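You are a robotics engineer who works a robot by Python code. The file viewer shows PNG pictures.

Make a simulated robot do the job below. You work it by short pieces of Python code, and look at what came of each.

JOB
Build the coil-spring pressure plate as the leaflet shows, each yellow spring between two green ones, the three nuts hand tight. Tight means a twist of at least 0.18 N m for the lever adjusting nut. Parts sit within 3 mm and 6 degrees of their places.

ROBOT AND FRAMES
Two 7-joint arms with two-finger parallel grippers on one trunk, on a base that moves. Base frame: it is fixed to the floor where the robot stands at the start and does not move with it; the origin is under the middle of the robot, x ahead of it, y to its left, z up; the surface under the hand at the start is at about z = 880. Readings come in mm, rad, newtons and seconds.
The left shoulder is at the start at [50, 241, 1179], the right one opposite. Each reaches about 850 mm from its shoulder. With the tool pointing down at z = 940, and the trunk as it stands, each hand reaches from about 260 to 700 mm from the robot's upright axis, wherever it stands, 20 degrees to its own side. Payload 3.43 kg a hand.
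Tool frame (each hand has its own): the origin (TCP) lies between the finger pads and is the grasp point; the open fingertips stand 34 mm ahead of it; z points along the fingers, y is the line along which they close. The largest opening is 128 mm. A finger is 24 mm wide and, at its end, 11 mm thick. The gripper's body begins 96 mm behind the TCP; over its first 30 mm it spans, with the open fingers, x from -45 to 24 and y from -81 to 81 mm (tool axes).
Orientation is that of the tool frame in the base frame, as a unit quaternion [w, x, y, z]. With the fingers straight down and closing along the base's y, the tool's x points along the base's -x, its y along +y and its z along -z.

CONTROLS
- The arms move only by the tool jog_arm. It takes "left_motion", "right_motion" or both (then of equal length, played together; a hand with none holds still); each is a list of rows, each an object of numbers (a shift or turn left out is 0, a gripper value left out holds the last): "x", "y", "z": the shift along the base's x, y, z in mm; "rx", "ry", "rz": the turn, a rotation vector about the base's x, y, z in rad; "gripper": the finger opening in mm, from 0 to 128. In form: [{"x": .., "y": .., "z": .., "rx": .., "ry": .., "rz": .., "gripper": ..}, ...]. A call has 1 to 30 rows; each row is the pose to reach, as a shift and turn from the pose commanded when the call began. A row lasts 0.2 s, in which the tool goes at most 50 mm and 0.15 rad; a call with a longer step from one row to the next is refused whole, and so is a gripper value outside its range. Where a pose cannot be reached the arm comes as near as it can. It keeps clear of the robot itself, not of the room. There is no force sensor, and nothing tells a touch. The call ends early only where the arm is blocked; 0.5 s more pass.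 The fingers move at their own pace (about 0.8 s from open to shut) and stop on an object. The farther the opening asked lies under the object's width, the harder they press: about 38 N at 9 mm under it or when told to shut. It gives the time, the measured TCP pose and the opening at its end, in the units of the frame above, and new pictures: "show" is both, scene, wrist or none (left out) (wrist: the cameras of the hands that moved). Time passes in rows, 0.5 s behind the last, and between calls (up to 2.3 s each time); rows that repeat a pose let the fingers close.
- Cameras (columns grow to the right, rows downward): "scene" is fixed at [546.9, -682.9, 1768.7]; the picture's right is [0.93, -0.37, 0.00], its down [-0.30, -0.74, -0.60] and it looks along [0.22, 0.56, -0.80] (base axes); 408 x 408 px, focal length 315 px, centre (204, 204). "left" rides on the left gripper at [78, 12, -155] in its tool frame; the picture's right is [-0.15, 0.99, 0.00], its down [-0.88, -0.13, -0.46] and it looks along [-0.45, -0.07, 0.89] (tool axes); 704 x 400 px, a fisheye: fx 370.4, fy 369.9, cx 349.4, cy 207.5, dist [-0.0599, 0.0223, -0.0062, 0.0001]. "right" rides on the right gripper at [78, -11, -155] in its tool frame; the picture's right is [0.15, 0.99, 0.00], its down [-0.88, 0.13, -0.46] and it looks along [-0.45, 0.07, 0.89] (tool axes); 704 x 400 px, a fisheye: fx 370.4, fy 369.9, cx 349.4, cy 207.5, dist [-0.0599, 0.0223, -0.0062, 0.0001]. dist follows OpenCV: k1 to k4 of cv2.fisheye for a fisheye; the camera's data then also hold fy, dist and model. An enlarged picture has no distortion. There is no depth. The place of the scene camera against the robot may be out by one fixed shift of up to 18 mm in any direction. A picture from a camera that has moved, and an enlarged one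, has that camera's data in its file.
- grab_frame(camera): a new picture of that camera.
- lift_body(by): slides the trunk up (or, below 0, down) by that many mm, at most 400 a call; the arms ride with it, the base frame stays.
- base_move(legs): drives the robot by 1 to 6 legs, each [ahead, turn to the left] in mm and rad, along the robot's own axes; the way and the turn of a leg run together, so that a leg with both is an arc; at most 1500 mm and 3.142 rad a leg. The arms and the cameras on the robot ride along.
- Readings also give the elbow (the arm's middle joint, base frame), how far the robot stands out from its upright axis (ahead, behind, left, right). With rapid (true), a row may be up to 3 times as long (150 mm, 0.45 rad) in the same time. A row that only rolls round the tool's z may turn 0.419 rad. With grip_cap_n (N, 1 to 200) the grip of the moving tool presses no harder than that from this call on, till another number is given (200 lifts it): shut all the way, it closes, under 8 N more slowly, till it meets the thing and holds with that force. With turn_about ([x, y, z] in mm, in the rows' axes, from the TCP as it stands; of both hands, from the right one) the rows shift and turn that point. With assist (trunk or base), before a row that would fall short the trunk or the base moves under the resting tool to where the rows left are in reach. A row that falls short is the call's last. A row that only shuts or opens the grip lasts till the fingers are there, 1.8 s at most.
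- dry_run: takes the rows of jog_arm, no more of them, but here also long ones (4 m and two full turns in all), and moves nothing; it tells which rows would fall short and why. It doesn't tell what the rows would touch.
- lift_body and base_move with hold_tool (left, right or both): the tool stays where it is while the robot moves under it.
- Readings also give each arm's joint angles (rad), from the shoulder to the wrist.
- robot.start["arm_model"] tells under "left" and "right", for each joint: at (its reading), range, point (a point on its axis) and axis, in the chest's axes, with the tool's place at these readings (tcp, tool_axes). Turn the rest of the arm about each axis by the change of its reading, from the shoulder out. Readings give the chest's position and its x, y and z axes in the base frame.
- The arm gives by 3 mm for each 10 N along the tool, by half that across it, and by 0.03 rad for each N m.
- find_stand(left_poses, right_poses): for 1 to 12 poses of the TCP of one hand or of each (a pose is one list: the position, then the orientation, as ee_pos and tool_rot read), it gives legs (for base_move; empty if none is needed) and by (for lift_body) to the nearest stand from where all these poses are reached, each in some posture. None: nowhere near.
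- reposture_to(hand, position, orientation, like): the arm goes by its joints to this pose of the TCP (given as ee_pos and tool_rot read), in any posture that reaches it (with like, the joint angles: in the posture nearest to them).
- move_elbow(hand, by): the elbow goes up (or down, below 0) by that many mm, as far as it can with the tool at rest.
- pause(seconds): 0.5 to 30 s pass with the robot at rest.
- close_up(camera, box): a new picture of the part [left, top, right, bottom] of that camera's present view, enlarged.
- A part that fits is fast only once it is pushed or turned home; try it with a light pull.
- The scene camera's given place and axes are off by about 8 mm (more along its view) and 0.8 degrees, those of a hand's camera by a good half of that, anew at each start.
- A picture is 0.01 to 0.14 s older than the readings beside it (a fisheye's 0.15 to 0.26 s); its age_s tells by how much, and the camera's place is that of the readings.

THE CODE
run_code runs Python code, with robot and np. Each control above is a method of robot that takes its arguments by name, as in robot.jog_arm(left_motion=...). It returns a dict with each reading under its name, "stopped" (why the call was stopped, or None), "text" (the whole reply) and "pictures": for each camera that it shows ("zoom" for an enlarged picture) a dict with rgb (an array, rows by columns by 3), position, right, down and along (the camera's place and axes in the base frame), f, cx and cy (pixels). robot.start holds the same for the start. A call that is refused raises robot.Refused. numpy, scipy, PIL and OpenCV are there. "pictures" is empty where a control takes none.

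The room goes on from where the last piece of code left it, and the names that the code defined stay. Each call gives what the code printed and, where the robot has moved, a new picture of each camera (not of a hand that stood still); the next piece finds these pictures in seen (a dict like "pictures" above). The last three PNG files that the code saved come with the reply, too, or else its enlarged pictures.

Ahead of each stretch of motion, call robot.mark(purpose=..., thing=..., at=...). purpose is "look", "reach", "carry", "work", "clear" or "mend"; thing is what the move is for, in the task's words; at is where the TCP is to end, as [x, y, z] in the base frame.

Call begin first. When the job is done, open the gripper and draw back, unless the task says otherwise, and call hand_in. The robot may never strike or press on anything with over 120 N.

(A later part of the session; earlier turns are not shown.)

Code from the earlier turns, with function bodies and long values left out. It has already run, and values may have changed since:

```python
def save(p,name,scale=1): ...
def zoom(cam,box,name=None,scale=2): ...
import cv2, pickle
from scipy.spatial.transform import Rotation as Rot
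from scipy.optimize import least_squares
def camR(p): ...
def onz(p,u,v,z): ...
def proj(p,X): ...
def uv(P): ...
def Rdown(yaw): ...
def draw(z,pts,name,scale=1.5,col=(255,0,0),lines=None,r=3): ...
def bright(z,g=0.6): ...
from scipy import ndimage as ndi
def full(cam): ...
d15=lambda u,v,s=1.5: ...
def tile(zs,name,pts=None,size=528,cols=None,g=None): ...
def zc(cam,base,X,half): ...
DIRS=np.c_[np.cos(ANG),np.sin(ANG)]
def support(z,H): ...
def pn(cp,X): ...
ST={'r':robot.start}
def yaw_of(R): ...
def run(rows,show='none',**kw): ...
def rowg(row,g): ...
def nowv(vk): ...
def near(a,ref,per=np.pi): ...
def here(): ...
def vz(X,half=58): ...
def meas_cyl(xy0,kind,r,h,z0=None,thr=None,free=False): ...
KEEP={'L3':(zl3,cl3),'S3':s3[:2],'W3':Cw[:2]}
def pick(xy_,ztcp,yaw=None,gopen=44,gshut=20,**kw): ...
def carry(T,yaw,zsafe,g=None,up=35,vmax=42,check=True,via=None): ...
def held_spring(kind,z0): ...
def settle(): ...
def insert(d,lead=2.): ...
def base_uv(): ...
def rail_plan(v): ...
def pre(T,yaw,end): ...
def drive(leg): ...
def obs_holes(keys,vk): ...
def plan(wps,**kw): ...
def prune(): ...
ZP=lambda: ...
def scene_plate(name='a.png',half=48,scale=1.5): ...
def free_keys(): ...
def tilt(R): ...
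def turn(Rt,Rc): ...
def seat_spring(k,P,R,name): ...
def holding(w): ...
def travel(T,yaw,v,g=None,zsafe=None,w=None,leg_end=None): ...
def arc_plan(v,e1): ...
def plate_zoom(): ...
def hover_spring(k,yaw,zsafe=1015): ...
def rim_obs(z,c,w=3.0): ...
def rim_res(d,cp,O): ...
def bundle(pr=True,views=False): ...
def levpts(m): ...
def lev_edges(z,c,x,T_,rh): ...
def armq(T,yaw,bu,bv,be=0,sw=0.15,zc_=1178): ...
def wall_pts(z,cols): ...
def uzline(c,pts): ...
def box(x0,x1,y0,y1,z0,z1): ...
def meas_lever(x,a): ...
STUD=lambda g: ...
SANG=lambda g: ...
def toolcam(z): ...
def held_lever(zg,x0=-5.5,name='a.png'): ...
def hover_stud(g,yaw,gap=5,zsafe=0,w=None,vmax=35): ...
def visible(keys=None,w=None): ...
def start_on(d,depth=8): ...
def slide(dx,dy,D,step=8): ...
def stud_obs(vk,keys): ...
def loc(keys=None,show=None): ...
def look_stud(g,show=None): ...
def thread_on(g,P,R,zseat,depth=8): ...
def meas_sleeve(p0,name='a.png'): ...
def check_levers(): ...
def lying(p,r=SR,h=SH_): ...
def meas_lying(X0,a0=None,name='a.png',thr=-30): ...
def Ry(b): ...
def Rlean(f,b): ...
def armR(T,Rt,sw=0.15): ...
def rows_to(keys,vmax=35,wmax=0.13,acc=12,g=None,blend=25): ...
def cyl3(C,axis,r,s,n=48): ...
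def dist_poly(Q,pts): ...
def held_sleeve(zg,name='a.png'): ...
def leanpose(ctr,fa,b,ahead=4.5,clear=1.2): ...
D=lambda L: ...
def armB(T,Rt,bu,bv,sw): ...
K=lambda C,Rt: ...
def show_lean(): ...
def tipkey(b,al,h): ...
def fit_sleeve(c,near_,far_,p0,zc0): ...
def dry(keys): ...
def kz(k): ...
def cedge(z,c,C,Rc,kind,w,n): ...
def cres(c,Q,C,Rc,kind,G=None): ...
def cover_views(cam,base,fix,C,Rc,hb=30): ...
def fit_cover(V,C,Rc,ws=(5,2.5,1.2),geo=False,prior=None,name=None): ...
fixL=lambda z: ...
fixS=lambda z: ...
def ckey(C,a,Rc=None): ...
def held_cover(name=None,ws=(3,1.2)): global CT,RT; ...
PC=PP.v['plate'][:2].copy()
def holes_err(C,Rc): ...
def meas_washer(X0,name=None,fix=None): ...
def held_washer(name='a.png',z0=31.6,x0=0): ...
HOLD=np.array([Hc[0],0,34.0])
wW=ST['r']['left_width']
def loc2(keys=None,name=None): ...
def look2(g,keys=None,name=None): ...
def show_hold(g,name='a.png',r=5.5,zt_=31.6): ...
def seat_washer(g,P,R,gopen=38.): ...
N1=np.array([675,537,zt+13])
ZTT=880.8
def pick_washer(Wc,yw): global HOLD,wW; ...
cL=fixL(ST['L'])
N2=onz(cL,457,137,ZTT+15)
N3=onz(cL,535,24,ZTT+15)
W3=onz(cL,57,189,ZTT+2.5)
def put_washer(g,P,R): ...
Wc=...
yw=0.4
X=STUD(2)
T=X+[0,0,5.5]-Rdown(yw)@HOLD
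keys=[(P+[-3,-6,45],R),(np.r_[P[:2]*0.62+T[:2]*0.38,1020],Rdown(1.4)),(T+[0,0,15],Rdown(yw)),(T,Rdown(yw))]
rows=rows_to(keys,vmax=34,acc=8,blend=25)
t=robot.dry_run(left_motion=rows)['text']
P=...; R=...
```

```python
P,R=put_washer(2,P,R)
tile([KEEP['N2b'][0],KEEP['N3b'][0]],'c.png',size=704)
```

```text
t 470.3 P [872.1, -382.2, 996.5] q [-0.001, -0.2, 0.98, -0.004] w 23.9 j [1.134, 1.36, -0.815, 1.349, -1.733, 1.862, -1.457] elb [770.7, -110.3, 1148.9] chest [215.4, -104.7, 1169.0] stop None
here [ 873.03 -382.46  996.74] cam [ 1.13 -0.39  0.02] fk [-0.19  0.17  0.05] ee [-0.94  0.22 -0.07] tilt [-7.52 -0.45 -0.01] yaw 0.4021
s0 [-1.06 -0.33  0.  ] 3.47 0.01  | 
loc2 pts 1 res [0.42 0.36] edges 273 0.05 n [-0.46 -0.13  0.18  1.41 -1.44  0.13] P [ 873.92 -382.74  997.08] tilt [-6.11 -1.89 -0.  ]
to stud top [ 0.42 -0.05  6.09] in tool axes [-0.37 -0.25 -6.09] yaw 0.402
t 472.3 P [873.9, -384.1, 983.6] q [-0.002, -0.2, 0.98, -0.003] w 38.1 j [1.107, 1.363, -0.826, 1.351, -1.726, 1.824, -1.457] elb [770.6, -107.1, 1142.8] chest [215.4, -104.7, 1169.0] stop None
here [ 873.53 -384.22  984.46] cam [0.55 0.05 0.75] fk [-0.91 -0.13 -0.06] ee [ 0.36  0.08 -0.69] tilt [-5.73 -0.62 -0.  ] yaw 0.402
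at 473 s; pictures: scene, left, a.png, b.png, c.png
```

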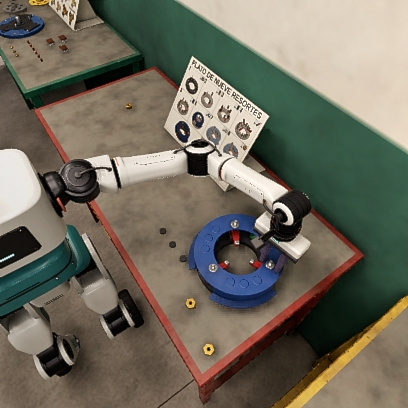

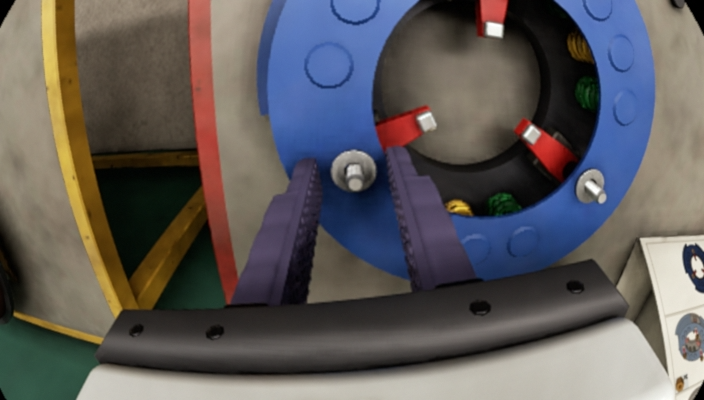

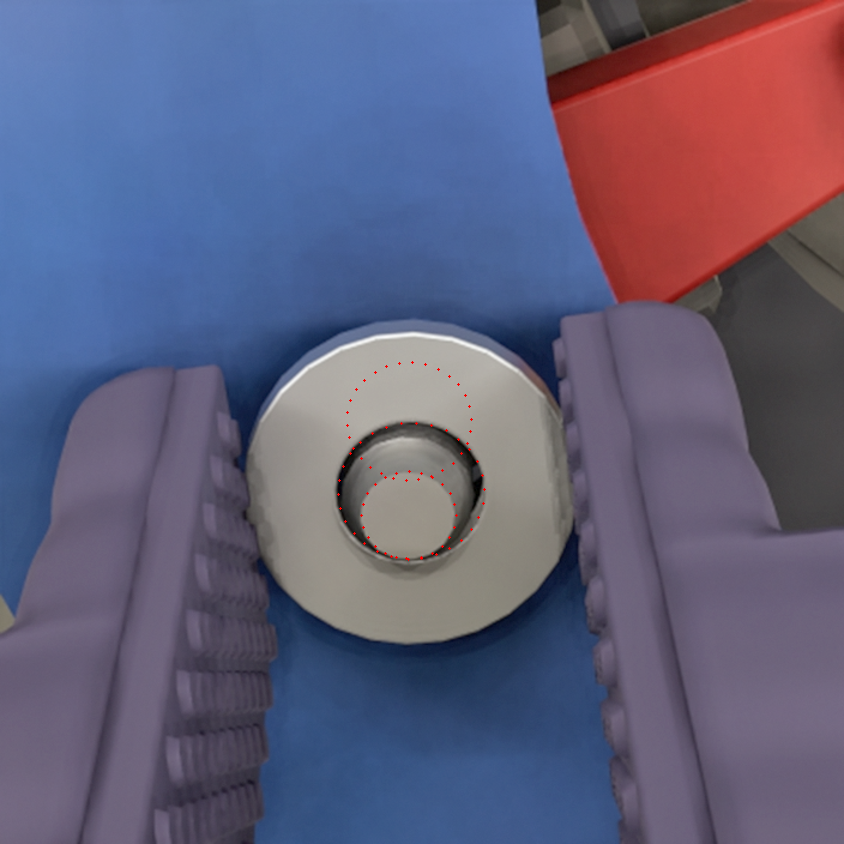

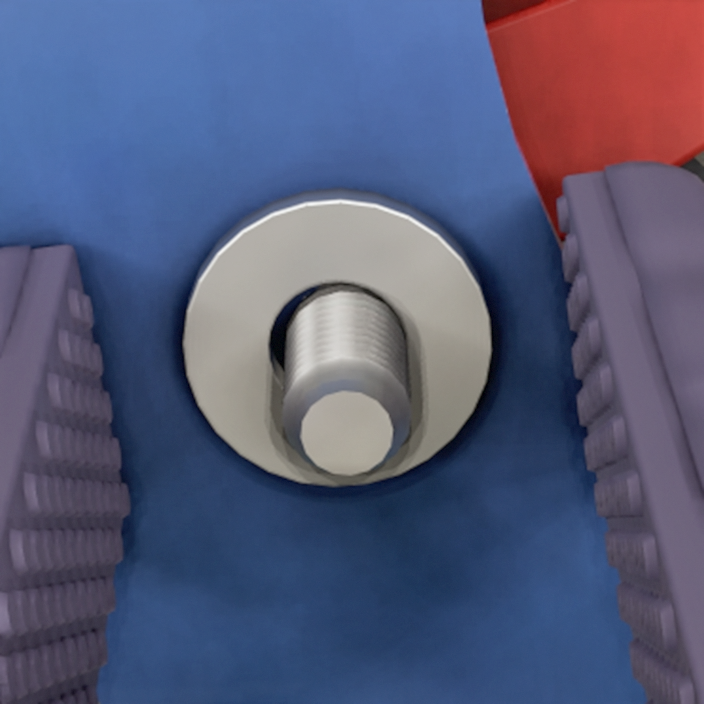

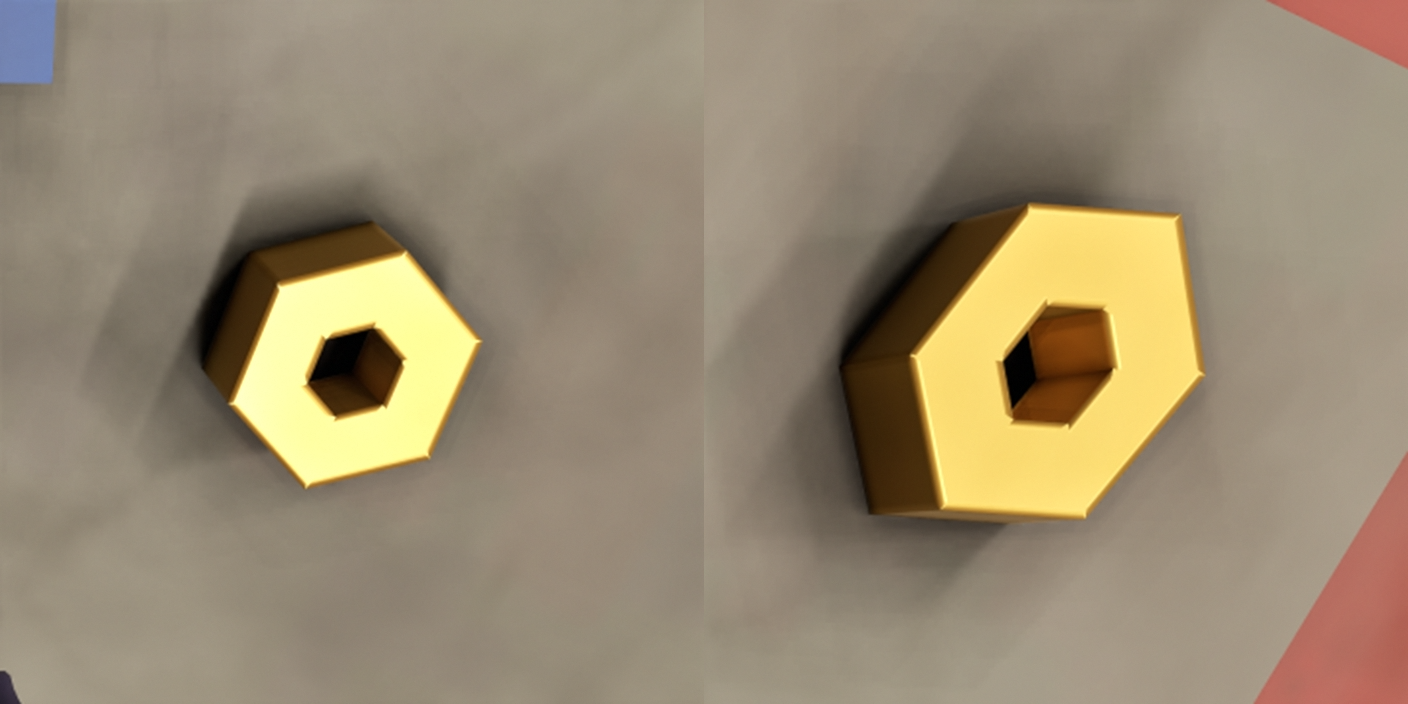

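```python
def hexpts(x,y,a,Rv,z): t=a+np.arange(6)*np.pi/3; return np.c_[x+Rv*np.cos(t),y+Rv*np.sin(t),np.full(6,z)]
def nearest(Q,pts): return np.concatenate([(Q-p)[np.argmin(np.linalg.norm(Q-p,axis=1))] for p in pts])
obs={'N2b':(N2,[(278,285),(407,251),(482,341),(430,459),(306,489),(229,403)],[(250,252),(373,221),(202,367)]),
 'N3b':(N3,[(u-704,v) for u,v in [(1029,203),(1182,214),(1205,376),(1086,518),(943,508),(911,355)]],[(u-704,v) for u,v in [(953,224),(839,364),(869,514)]]),
 'N1b':(N1,[d15(*p,1.3) for p in [(514,368),(642,449),(603,603),(442,670),(317,590),(352,439)]],[d15(*p,1.3) for p in [(461,305),(303,378),(273,528)]])}
NUT={}
for k,(X0,top,bot) in obs.items():
    c=KEEP[k][1]; top=np.array(top,float); bot=np.array(bot,float); X0=onz(c,*top.mean(0),ZTT+16)
    os_=[least_squares(lambda p:np.r_[nearest(proj(c,hexpts(*p[:4],ZTT+p[4])),top),nearest(proj(c,hexpts(*p[:4],ZTT)),bot)],[X0[0],X0[1],a,15,16]) for a in (0,0.35,0.7)]
    o=min(os_,key=lambda o:o.cost); NUT[k[:2]]=o.x; print(k,o.x,'AF',o.x[3]*3**.5,o.cost)
c=KEEP['N2b'][1]; print([round(np.hypot(*(onz(c,*p,ZTT+NUT['N2'][4])[:2]-NUT['N2'][:2])),2) for p in [(324,337),(375,323),(406,360),(386,407),(336,420),(305,385)]])
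for g in range(3):
    o=armR(STUD(g)+[0,0,25],Rdown(2.0),0.1); print(g,np.round(o[0],2))
for k in ('N2','N3'):
    o=armR(np.r_[NUT[k][:2],918],Rdown(2.0),0.1); print(k,np.round(o[0],2),np.round(np.r_[uv(o[1]),o[1][2]]))
tile([KEEP['N2b'][0],KEEP['N3b'][0],KEEP['N1b'][0]],'a.png',[proj(KEEP[k+'b'][1],np.r_[hexpts(*NUT[k][:4],ZTT),hexpts(*NUT[k][:4],ZTT+NUT[k][4])]) for k in ('N2','N3','N1')],size=480)
```

```text
N2b [ 635.63 -386.82   -0.22   14.4    14.05] AF 24.946813086773766 2.971965859305576
N3b [ 638.56 -514.76    0.51   14.44   14.08] AF 25.014799499999853 9.777100608290437
N1b [678.19 543.44   0.41  14.44  13.69] AF 25.005979108828992 7.086540332512135
[np.float64(5.86), np.float64(5.92), np.float64(5.76), np.float64(5.78), np.float64(5.78), np.float64(5.74)]
0 [ 1.12  1.97 -1.09  1.83 -1.39  1.58  0.11]
1 [ 0.29  1.76 -0.2   2.03 -1.37  1.57  0.62]
2 [-0.79  1.79  0.79  1.34 -1.42  1.6   0.14]
N2 [ 1.85  1.34 -1.93  2.11 -1.56  1.46  0.97] [ 720. -301. 1187.]
N3 [ 1.66  0.97 -1.73  1.62 -1.53  1.47  0.85] [ 665. -404. 1182.]
at 473 s; pictures: a.png
```

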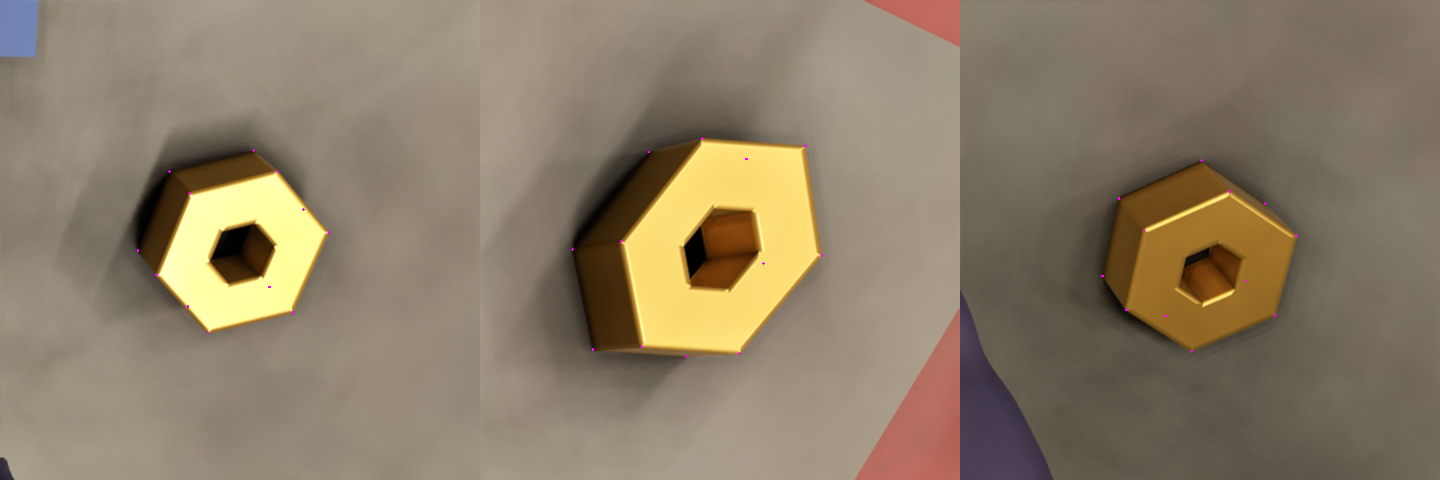

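```python
NR,NH=14.4,14.1
def nutpts(x,y,a,zb): return np.r_[hexpts(x,y,a,NR,zb),hexpts(x,y,a,NR,zb+NH)]
def nut_hull(z,uv0,thr=0.135):
    a=ndi.gaussian_filter(z['rgb'].astype(float),(0.8,0.8,0))+3; s=a.sum(2)
    m=((a[...,0]-a[...,2])/s>thr)&(a[...,1]>0.52*a[...,0])&(a[...,1]<1.08*a[...,0]); m=ndi.binary_opening(m,iterations=2)
    lab,n=ndi.label(ndi.binary_dilation(m,iterations=2)); best=None
    for i in range(1,n+1):
        yy,xx=np.nonzero((lab==i)&m)
        if len(xx)<2000: continue
        d=np.hypot(xx.mean()-uv0[0],yy.mean()-uv0[1])
        if best is None or d<best[0]: best=(d,np.c_[xx,yy])
    return cv2.convexHull(best[1].astype(np.float32))[:,0,:].astype(float)
def fit_nut(z,c,x,y,a,zb,zsd=0.5,name='a.png',tries=(0,)):
    H=nut_hull(z,proj(c,[x,y,zb+7])[0]); m=support(z,H); cp=(np.array(c['position']),camR(c),c['f']/z['f'])
    os_=[least_squares(lambda p:np.r_[((pn(cp,nutpts(*p))@DIRS.T).max(0)-m)/0.0008,(p[3]-zb)/zsd],[x,y,a+t,zb],loss='soft_l1',x_scale=[1,1,0.05,1]) for t in tries]
    o=min(os_,key=lambda o:o.cost); print('nut',np.round(o.x,3),'res',np.round(np.median(np.abs(o.fun)),2),np.round(np.abs(o.fun).max(),2))
    if name: draw(bright(z,0.7),proj(c,nutpts(*o.x)),name,1.1,r=4,lines=[list(H)+[H[0]]])
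    return o.x
def meas_nut(n,name='a.png'):
    z,c=vz(np.r_[n[:2],ZTT+7],48); return fit_nut(z,c,n[0],n[1],n[2],ZTT,name=name)
def held_nut(x=0,zb=35.2,name='a.png',zsd=0.5):
    z=zoom('left',[295,125,415,245]); o=fit_nut(z,toolcam(z),x,0,0,zb-NH,zsd=zsd,name=name); return np.array([o[0],o[1],o[3]+NH]),o[2]
n=NUT['N3']; yw=n[2]+2*np.pi/3; T=np.r_[n[:2],ZTT+35.2+20]
P,R=nowv(ST['vk'])
keys=[(P+[0,0,42],R),(np.r_[T[:2]+[50,35],1020],Rdown(yw-0.4)),(T+[0,0,30],Rdown(yw)),(T,Rdown(yw))]
rows=rows_to(keys,vmax=42,wmax=0.14,acc=12,blend=25); rows[3]['gripper']=42.; t=robot.dry_run(left_motion=rows)['text']; print(t,len(rows))
if t.startswith('every row is in reach'):
    robot.mark(purpose='reach',thing='lever adjusting nut',at=[float(a) for a in T])
    run(rows); ST['yaw']=yw; settle(); P,R=here(); n=meas_nut(n); print('in tool',R.T@(np.r_[n[:2],n[3]]-P))
```

```text
every row is in reach 21
t 477.5 P [637.3, -514.6, 935.4] q [0.001, 0.964, -0.264, 0.0] w 41.7 j [1.306, 0.949, -1.185, 1.627, -1.716, 1.742, 1.452] elb [738.5, -237.0, 1122.3] chest [215.2, -105.9, 1167.2] stop None
here [ 637.08 -514.06  936.74] cam [-0.25  1.49  0.4 ] fk [-0.25 -1.05  0.78] ee [ 0.5  -0.44 -1.18] tilt [-3.85  4.27 -0.  ] yaw 2.6071
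nut [ 638.47 -515.22    0.51  882.53] res 0.34 4.89
in tool [ 1.88 -0.01 54.21]
at 478 s; pictures: scene, left, a.png
```

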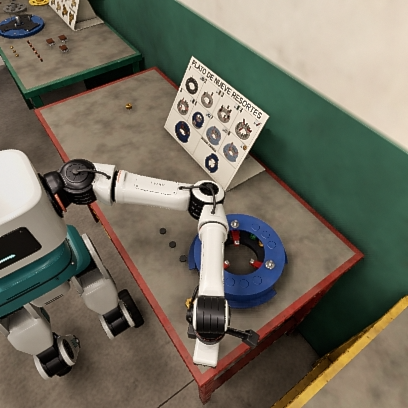

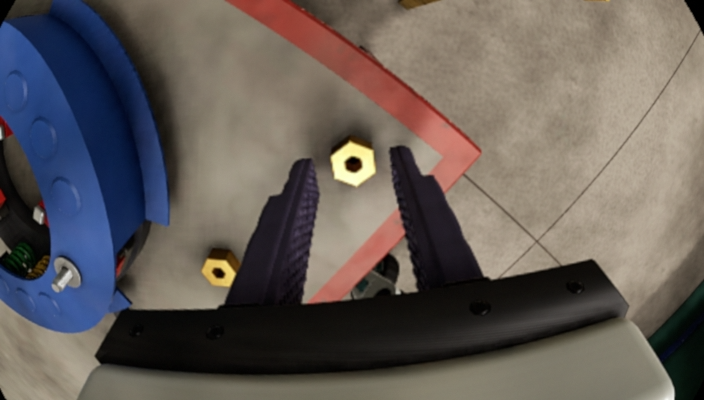

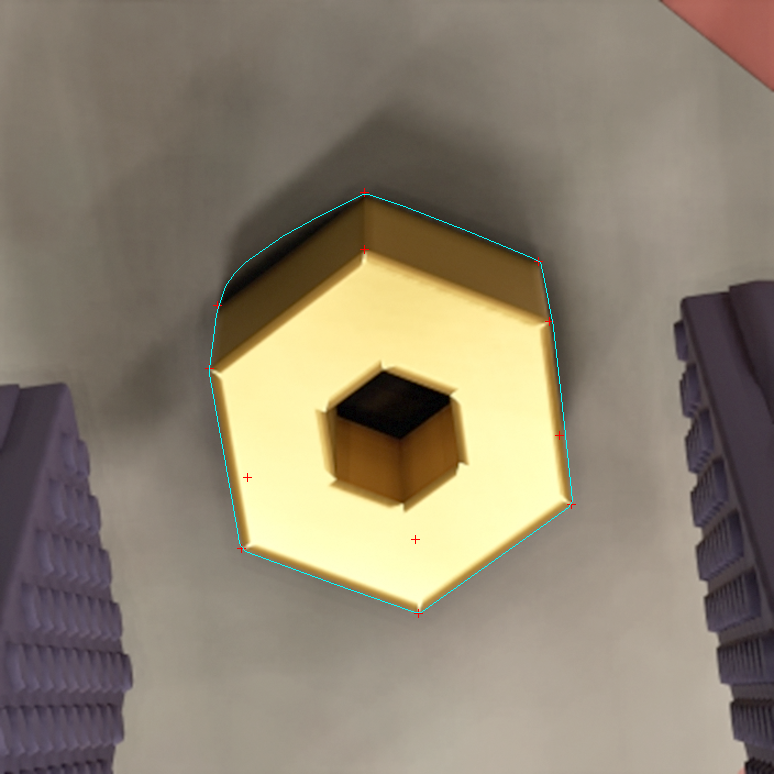

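```python
def nut_hull(z,uv0,thr=0.135):
    a=ndi.gaussian_filter(z['rgb'].astype(float),(0.8,0.8,0))+3; s=a.sum(2)
    m=((a[...,0]-a[...,2])/s>thr)&(a[...,0]-a[...,2]>17)&(a[...,1]>0.52*a[...,0])&(a[...,1]<1.08*a[...,0]); m=ndi.binary_opening(m,iterations=2)
    lab,n=ndi.label(ndi.binary_dilation(m,iterations=2)); best=None
    for i in range(1,n+1):
        yy,xx=np.nonzero((lab==i)&m)
        if len(xx)<2000: continue
        d=np.hypot(xx.mean()-uv0[0],yy.mean()-uv0[1])
        if best is None or d<best[0]: best=(d,np.c_[xx,yy])
    return cv2.convexHull(best[1].astype(np.float32))[:,0,:].astype(float)
def meas_nut(n,name='a.png'):
    z,c=vz(np.r_[n[:2],ZTT+7],48); return fit_nut(z,c,n[0],n[1],n[2],ZTT,zsd=0.2,name=name)
n=meas_nut(n); yw=near(n[2],yw,np.pi/3); T=np.r_[n[:2],ZTT+35.4]; print(T-P,yw)
robot.mark(purpose='reach',thing='lever adjusting nut',at=[float(a) for a in T])
rows=rows_to([(T+[0,0,10],Rdown(yw)),(T,Rdown(yw))],vmax=11,acc=5,blend=4); run(rows); settle(); P,R=here(); n=meas_nut(n); print('in tool',R.T@(np.r_[n[:2],n[3]]-P))
```

```text
nut [ 637.79 -514.86    0.51  880.99] res 0.38 1.49
[  0.71  -0.8  -20.54] 2.6081878877965856
t 479.0 P [638.6, -514.1, 914.7] q [-0.002, 0.964, -0.265, -0.001] w 41.7 j [1.269, 0.944, -1.201, 1.613, -1.74, 1.703, 1.44] elb [737.1, -235.2, 1113.2] chest [215.3, -105.8, 1167.2] stop None
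here [ 638.93 -514.48  915.37] cam [0.76 0.46 1.1 ] fk [-0.62 -0.94 -0.7 ] ee [-0.15  0.48 -0.4 ] tilt [5.48 0.52 0.01] yaw 2.6054
nut [ 637.6  -514.22    0.51  881.03] res 0.27 1.42
in tool [-1.17  0.6  34.34]
at 480 s; pictures: scene, left, a.png
```

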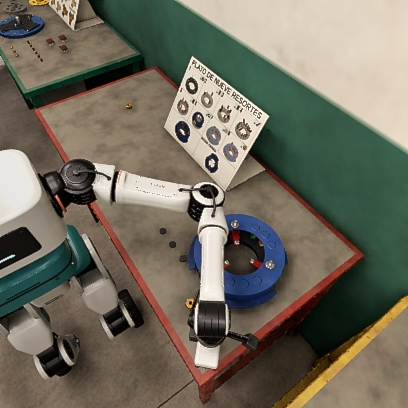

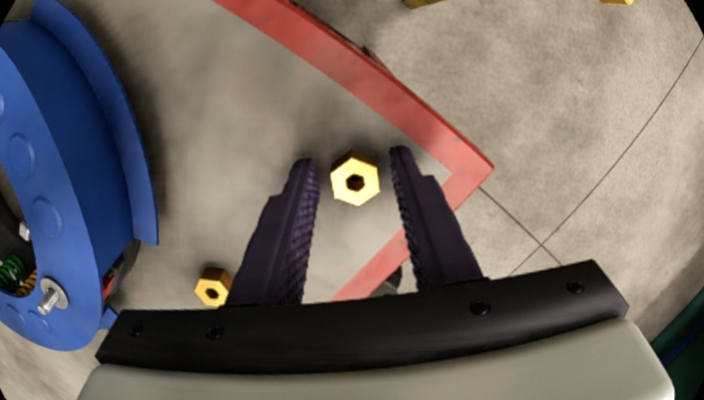

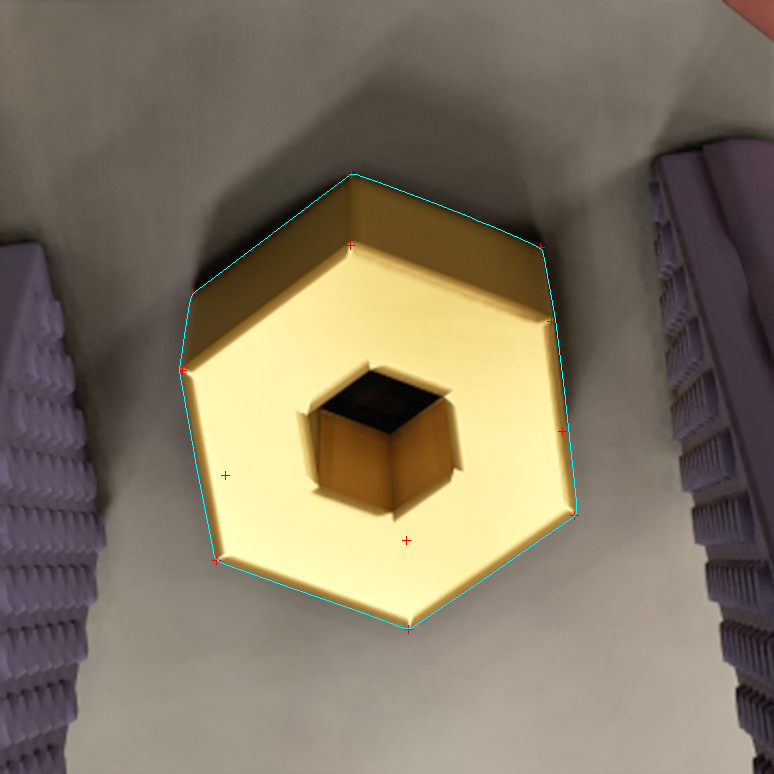

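```python
def grip_nut(n,P,R,g=18.):
    global HOLD,wN
    d=np.r_[n[:2],n[3]+35.0]-P; w=Rot.from_matrix(Rdown(near(n[2],yaw_of(R),np.pi/3))@R.T).as_rotvec()
    row=dict(zip(['x','y','z','rx','ry','rz'],map(float,np.r_[d,w])))
    run([row,rowg(row,g)]); settle(); P,R=here(); wN=ST['r']['left_width']; assert 22<wN<25.6
    HOLD,an=held_nut(zb=P[2]-n[3],name='b.png',zsd=0.2); print('HOLD',HOLD,an); return P,R
P,R=grip_nut(n,P,R)
yw=4.5; X=STUD(2); T=X+[0,0,5]-Rdown(yw)@HOLD
keys=[(P+[2,1,45],R),(np.r_[P[:2]*0.78+T[:2]*0.22,1018],Rdown(3.0)),(T+[0,0,15],Rdown(yw)),(T,Rdown(yw))]
rows=rows_to(keys,vmax=34,wmax=0.13,acc=8,blend=25); t=robot.dry_run(left_motion=rows)['text']; print(t,len(rows))
print([ (round(r_['x']),round(r_['y']),round(r_['z'])) for r_ in rows[:10]])
if t.startswith('every row is in reach'):
    robot.mark(purpose='carry',thing='lever adjusting nut',at=[float(a) for a in T]); run(rows); holding(wN); ST['yaw']=yw
    settle(); P,R=look2(2,name='c.png'); print(held_nut(HOLD[0],HOLD[2],'a.png',0.2))
```

```text
t 480.4 P [637.7, -514.3, 917.4] q [0.002, 0.965, -0.262, 0.002] w 27.8 j [1.271, 0.948, -1.199, 1.625, -1.744, 1.7, 1.447] elb [735.7, -234.4, 1116.5] chest [215.3, -105.8, 1167.2] stop None
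here [ 638.04 -514.67  917.32] cam [0.44 0.97 0.26] fk [-0.18 -1.34 -0.4 ] ee [-0.26  0.37  0.15] tilt [-2.85 -2.48  0.  ] yaw 2.6069
Traceback (most recent call last):
  File "code155", line 8, in <module>
    P,R=grip_nut(n,P,R)
        ~~~~~~~~^^^^^^^
  File "code155", line 6, in grip_nut
    run([row,rowg(row,g)]); settle(); P,R=here(); wN=ST['r']['left_width']; assert 22<wN<25.6
                                                                                   ^^^^^^^^^^
AssertionError
at 481 s; pictures: scene, left
```

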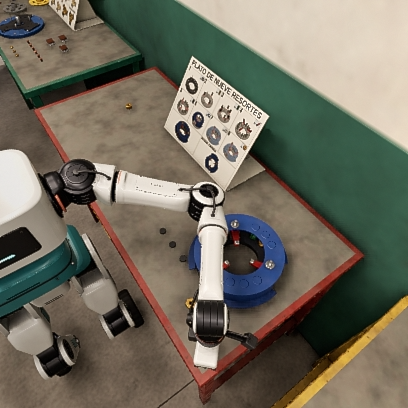

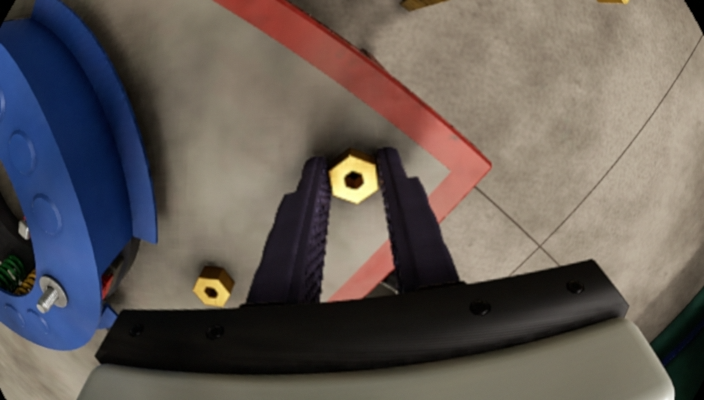

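```python
P,R=here(); print(ST['r']['left_width']); HOLD,an=held_nut(zb=P[2]-n[3],name='b.png',zsd=0.2); print(HOLD,an)
```

```text
here [ 638.04 -514.67  917.32] cam [0.44 0.97 0.26] fk [-0.18 -1.34 -0.4 ] ee [-0.26  0.37  0.15] tilt [-2.85 -2.48  0.  ] yaw 2.6069
27.8
nut [-0.53 -0.04 -0.   21.83] res 0.55 1.81
[-0.52 -0.04 35.93] -0.004107155723799568
at 481 s; pictures: b.png
```

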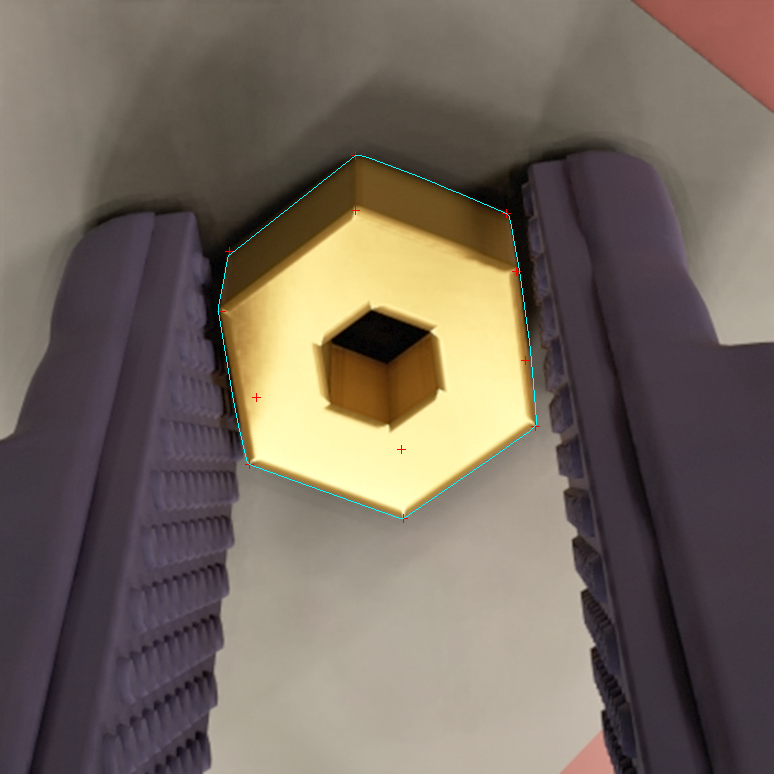

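```python
wN=27.8; HOLD[1]=0; HOLD[2]=36.2; HOLD[0]-=0.1
yw=4.5; X=STUD(2); T=X+[0,0,5]-Rdown(yw)@HOLD
keys=[(P+[2,1,50],R),(np.r_[P[:2]*0.78+T[:2]*0.22,1020],Rdown(3.0)),(T+[0,0,15],Rdown(yw)),(T,Rdown(yw))]
rows=rows_to(keys,vmax=34,wmax=0.13,acc=8,blend=25); t=robot.dry_run(left_motion=rows)['text']; print(t,len(rows))
print([ (round(np.hypot(*(P[:2]+[r_['x'],r_['y']]-PC))),round(P[2]+r_['z']-36)) for r_ in rows])
if t.startswith('every row is in reach'):
    robot.mark(purpose='carry',thing='lever adjusting nut',at=[float(a) for a in T]); run(rows); print(ST['r']['left_width']); ST['yaw']=yw
    settle(); P,R=look2(2,name='c.png'); print(held_nut(HOLD[0],HOLD[2],'a.png',0.2))
```

```text
every row is in reach 21
[(264, 890), (263, 907), (258, 931), (242, 951), (225, 968), (208, 981), (192, 984), (176, 985), (161, 985), (146, 986), (132, 986), (120, 987), (109, 987), (99, 988), (93, 988), (90, 989), (89, 989), (90, 989), (92, 986), (92, 978), (92, 974)]
t 485.6 P [873.0, -383.1, 1007.2] q [0.002, 0.778, 0.628, 0.001] w 27.8 j [1.45, 1.377, -1.159, 1.332, -1.669, 1.85, 2.644] elb [770.0, -112.4, 1161.3] chest [216.7, -105.4, 1164.1] stop None
27.8
here [ 874.07 -383.12 1007.75] cam [0.13 0.04 0.97] fk [ 0.5  -0.33 -0.39] ee [-0.63  0.29 -0.58] tilt [-0.94 -0.91 -0.  ] yaw -1.7837
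s1 [-0.34 -0.27  0.  ] 3.49 0.02  | 
loc2 pts 1 res [-0.71 -1.28] edges 281 0.05 n [ 0.45  0.06 -0.35 -0.93 -0.88 -1.05] P [ 874.71 -383.15 1008.4 ] tilt [-1.87 -1.79 -0.  ]
to stud top [-0.66  0.65 -3.04] in tool axes [ 0.5  -0.79  3.03] yaw -1.785
nut [-0.69 -0.14 -0.01 22.33] res 0.54 14.8
(array([-0.69, -0.14, 36.43]), np.float64(-0.01193552683267087))
at 486 s; pictures: scene, left, c.png, a.png
```

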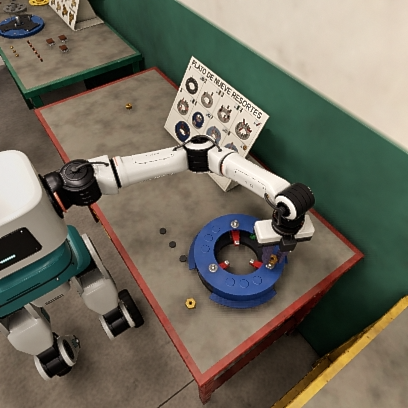

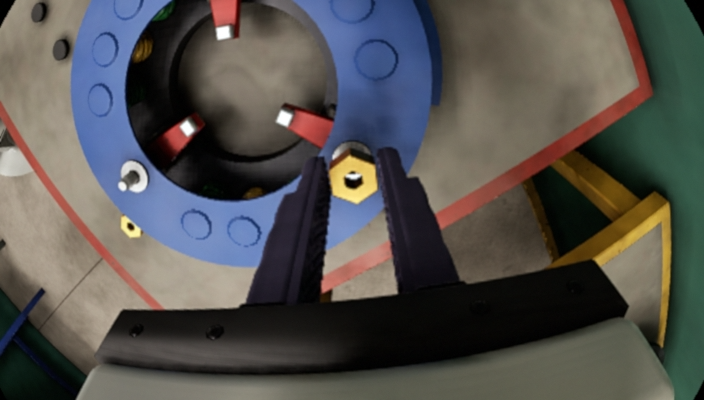

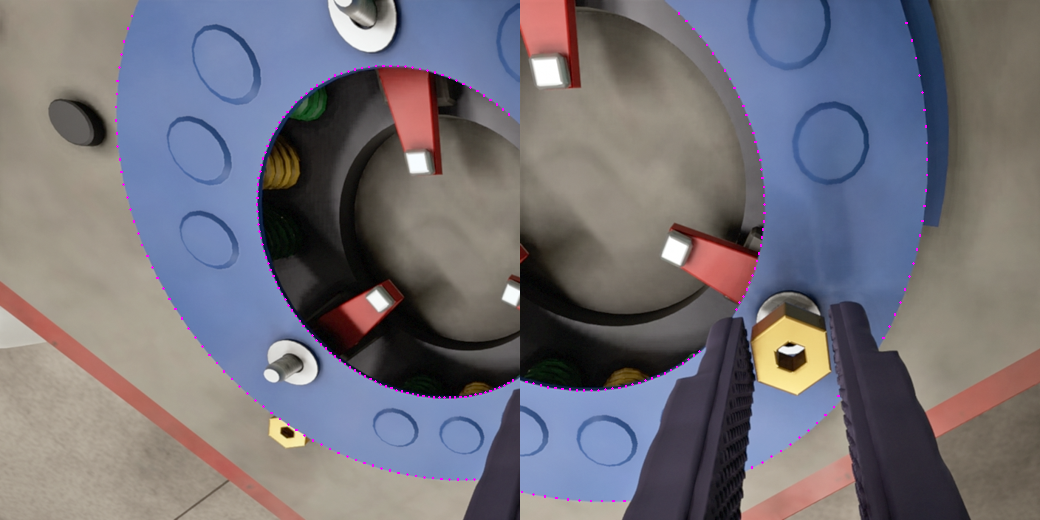

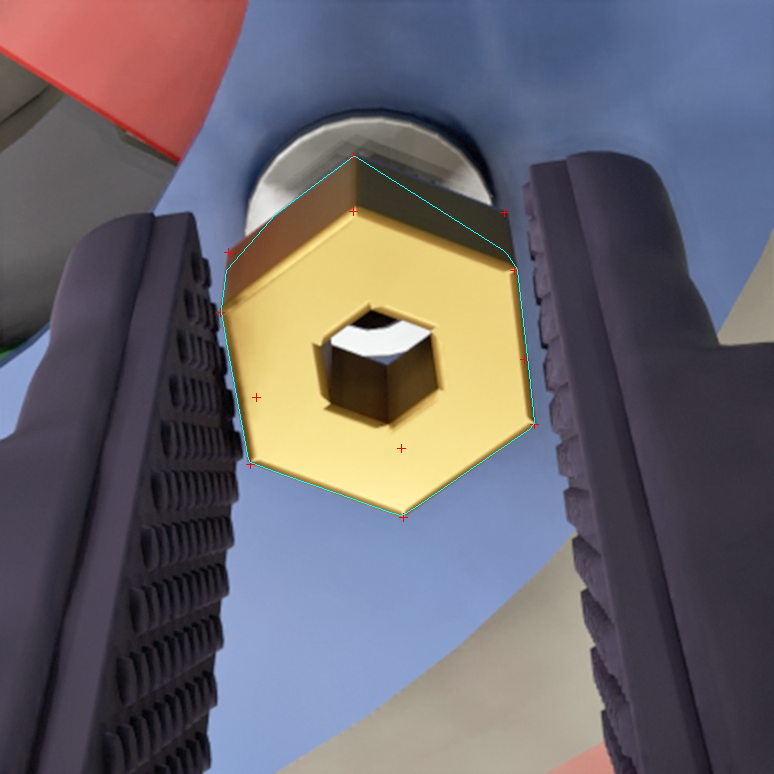

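```python
d=X-(P+R@HOLD); ZC=(P+R@HOLD)[2]   # nut bottom if nothing held it back
rows=start_on(d,5); run(rows); ZC+=rows[-1]['z']; settle(); P,R=look2(2); print('nut bottom',(P+R@HOLD)[2],'commanded',ZC); print(held_nut(HOLD[0],HOLD[2],'a.png',0.2))
Sx=full('scene'); z=zc('scene',fixS(Sx),X,18); save(bright(z,0.7),'b.png',2)
```

```text
t 487.3 P [872.8, -382.8, 1001.1] q [0.001, 0.778, 0.628, 0.001] w 27.8 j [1.433, 1.384, -1.164, 1.339, -1.663, 1.829, 2.646] elb [772.9, -107.7, 1159.4] chest [216.8, -105.3, 1164.1] stop None
here [ 873.4  -382.69 1001.47] cam [-0.05  0.07  0.67] fk [ 0.71 -0.24 -0.46] ee [-0.66  0.16 -0.21] tilt [ 0.04 -0.86  0.  ] yaw -1.7843
s1 [-0.87 -0.2   0.  ] 3.5 0.02  | 
loc2 pts 1 res [-1.01 -1.35] edges 276 0.06 n [ 0.43 -0.18 -0.93 -1.23 -0.86 -1.22] P [ 873.83 -382.96 1001.28] tilt [-1.19 -1.72 -0.  ]
to stud top [0.23 0.44 4.09] in tool axes [ 0.47  0.14 -4.09] yaw -1.786
nut bottom 965.0772110188773 commanded 964.1685763784287
nut [-0.71 -0.13 -0.01 22.35] res 0.55 13.78
(array([-0.71, -0.13, 36.45]), np.float64(-0.009935667794915927))
at 488 s; pictures: scene, left, a.png, b.png
```

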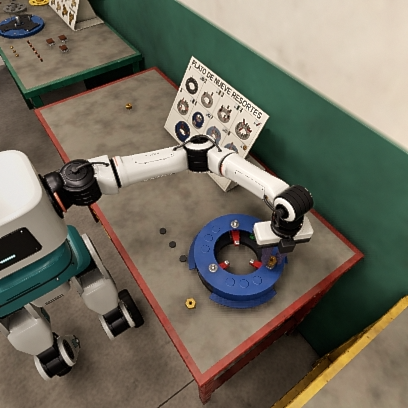

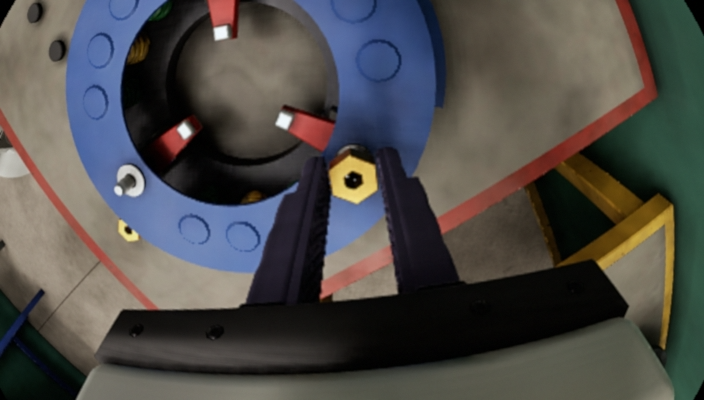

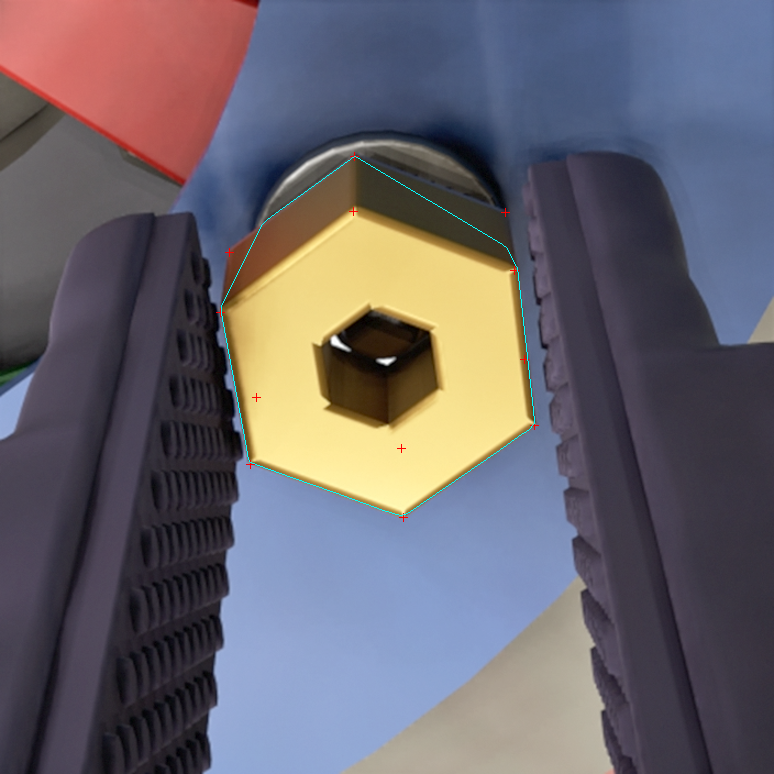

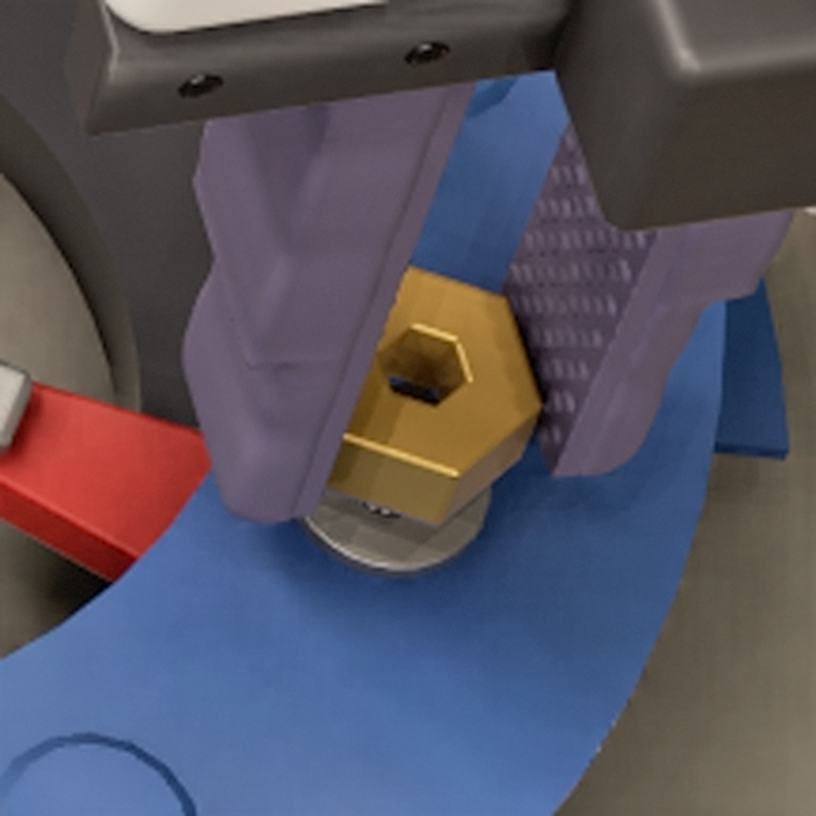

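```python
robot.mark(purpose='work',thing='lever adjusting nut',at=[float(a) for a in P-[0,0,2.5]])
run([dict(z=-1.3),dict(z=-2.5)]); ZC-=2.5; settle(); P,R=look2(2); print('nut bottom',(P+R@HOLD)[2],'commanded',ZC)
def roll(A,dz=0.,vmax=0.36,acc=0.16,shift=(0,0),vend=0.06):
    L=abs(A); sg=np.linspace(0,L,400); v=np.minimum(vmax,np.minimum(np.sqrt(2*acc*sg+(acc*.5)**2),np.sqrt(2*acc*.8*(L-sg)+vend**2)))
    T=np.r_[0,np.cumsum(np.diff(sg)/v[1:])]; n=max(1,int(np.ceil(T[-1]))); ss=np.interp(np.arange(1,n+1)*T[-1]/n,T,sg)
    return [dict(rz=float(np.sign(A)*s),**({'z':float(dz*s/L)} if dz else {}),**({'x':float(shift[0]*s/L),'y':float(shift[1]*s/L)} if np.any(shift) else {})) for s in ss]
rows=roll(-5.236,-1.3); print(len(rows),np.round(np.diff([0]+[r_['rz'] for r_ in rows]),2))
print(robot.dry_run(left_motion=rows)['text'])
```

```text
t 488.4 P [872.3, -382.5, 998.8] q [0.001, 0.778, 0.628, 0.0] w 27.8 j [1.429, 1.384, -1.164, 1.34, -1.662, 1.824, 2.646] elb [771.1, -108.9, 1163.6] chest [216.8, -105.3, 1164.1] stop None
here [ 873.09 -383.06  999.36] cam [ 0.11 -0.52  0.95] fk [ 0.74 -0.22 -0.36] ee [-0.85  0.73 -0.59] tilt [-1.1  -1.39 -0.  ] yaw -1.7848
s1 [-0.86 -0.29  0.  ] 3.49 0.01  | 
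loc2 pts 1 res [-0.67 -1.04] edges 275 0.06 n [ 0.76  0.5  -0.78 -0.35 -0.46 -1.05] P [ 873.96 -383.11  999.54] tilt [-1.45 -1.85 -0.  ]
to stud top [0.09 0.59 5.83] in tool axes [ 0.59 -0.02 -5.83] yaw -1.786
nut bottom 963.3427559860784 commanded 961.6685763784287
17 [-0.16 -0.3  -0.34 -0.34 -0.34 -0.34 -0.34 -0.34 -0.34 -0.34 -0.34 -0.34 -0.34 -0.34 -0.32 -0.22 -0.1 ]
every row is in reach
at 489 s; pictures: scene, 1206_zoom.png, 1207_zoom.png, 1208_zoom.png
```

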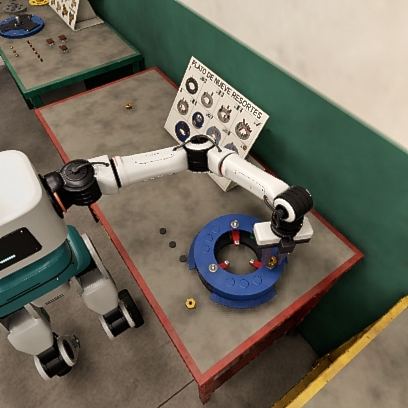

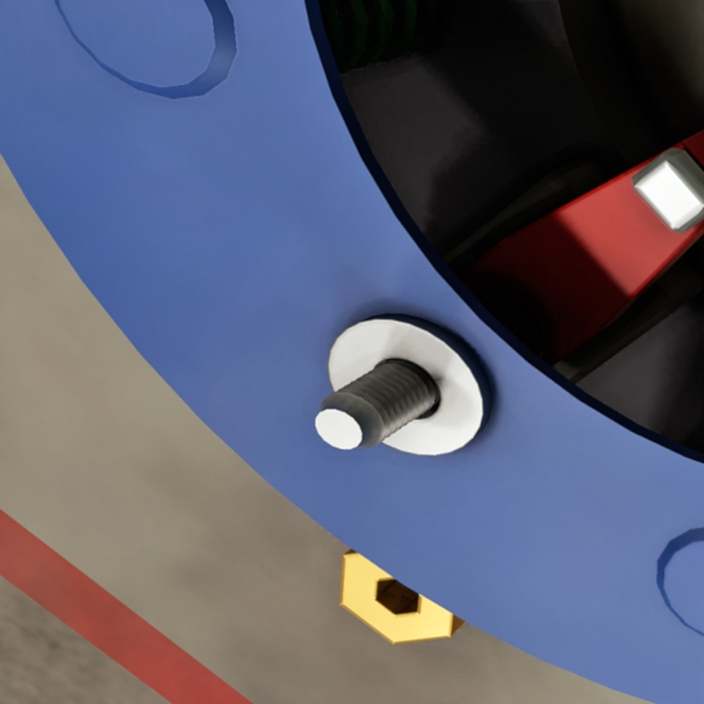

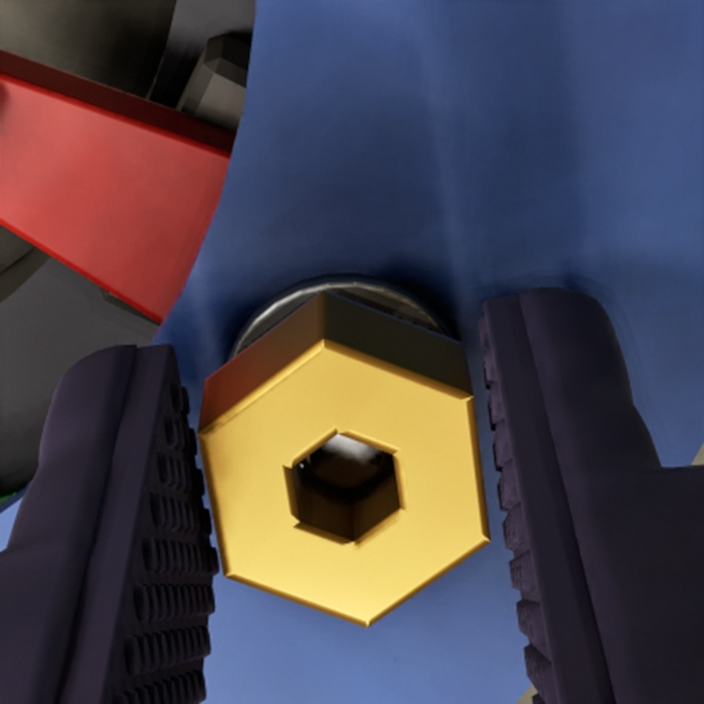

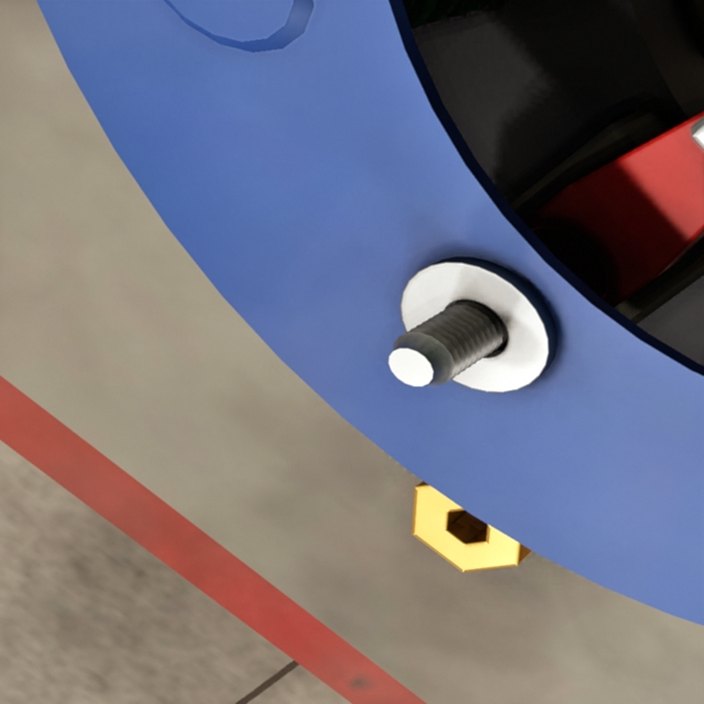

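```python
run([dict(z=-1.5,y=0.2),dict(z=-2.8,y=0.4),dict(z=-3.5,y=0.4)]); ZC-=3.5; settle(); P,R=look2(2); print('nut bottom',(P+R@HOLD)[2],'commanded',ZC); print(held_nut(HOLD[0],HOLD[2],'a.png',0.2))
```

```text
t 489.8 P [872.9, -381.4, 996.1] q [0.002, 0.779, 0.627, 0.0] w 27.8 j [1.421, 1.389, -1.166, 1.344, -1.658, 1.812, 2.644] elb [770.8, -108.5, 1162.5] chest [216.6, -105.5, 1164.1] stop None
here [ 873.22 -382.46  995.79] cam [ 0.42 -0.39  0.46] fk [ 0.15 -0.64 -0.54] ee [-0.57  1.03  0.08] tilt [-3.79  0.07 -0.  ] yaw -1.7867
s1 [-0.68  0.13  0.  ] 3.5 0.02  | 
loc2 pts 1 res [-0.5  -1.11] edges 272 0.06 n [ 0.44 -0.   -0.02 -0.21 -0.61 -0.9 ] P [ 874.1  -382.86  996.23] tilt [-4.   -0.53 -0.  ]
to stud top [0.   0.43 9.14] in tool axes [ 0.39 -0.08 -9.14] yaw -1.788
nut bottom 960.0318782570234 commanded 958.1685763784287
nut [-0.77 -0.13 -0.01 22.36] res 0.47 11.68
(array([-0.77, -0.13, 36.46]), np.float64(-0.006311900379310366))
at 490 s; pictures: scene, left, a.png
```

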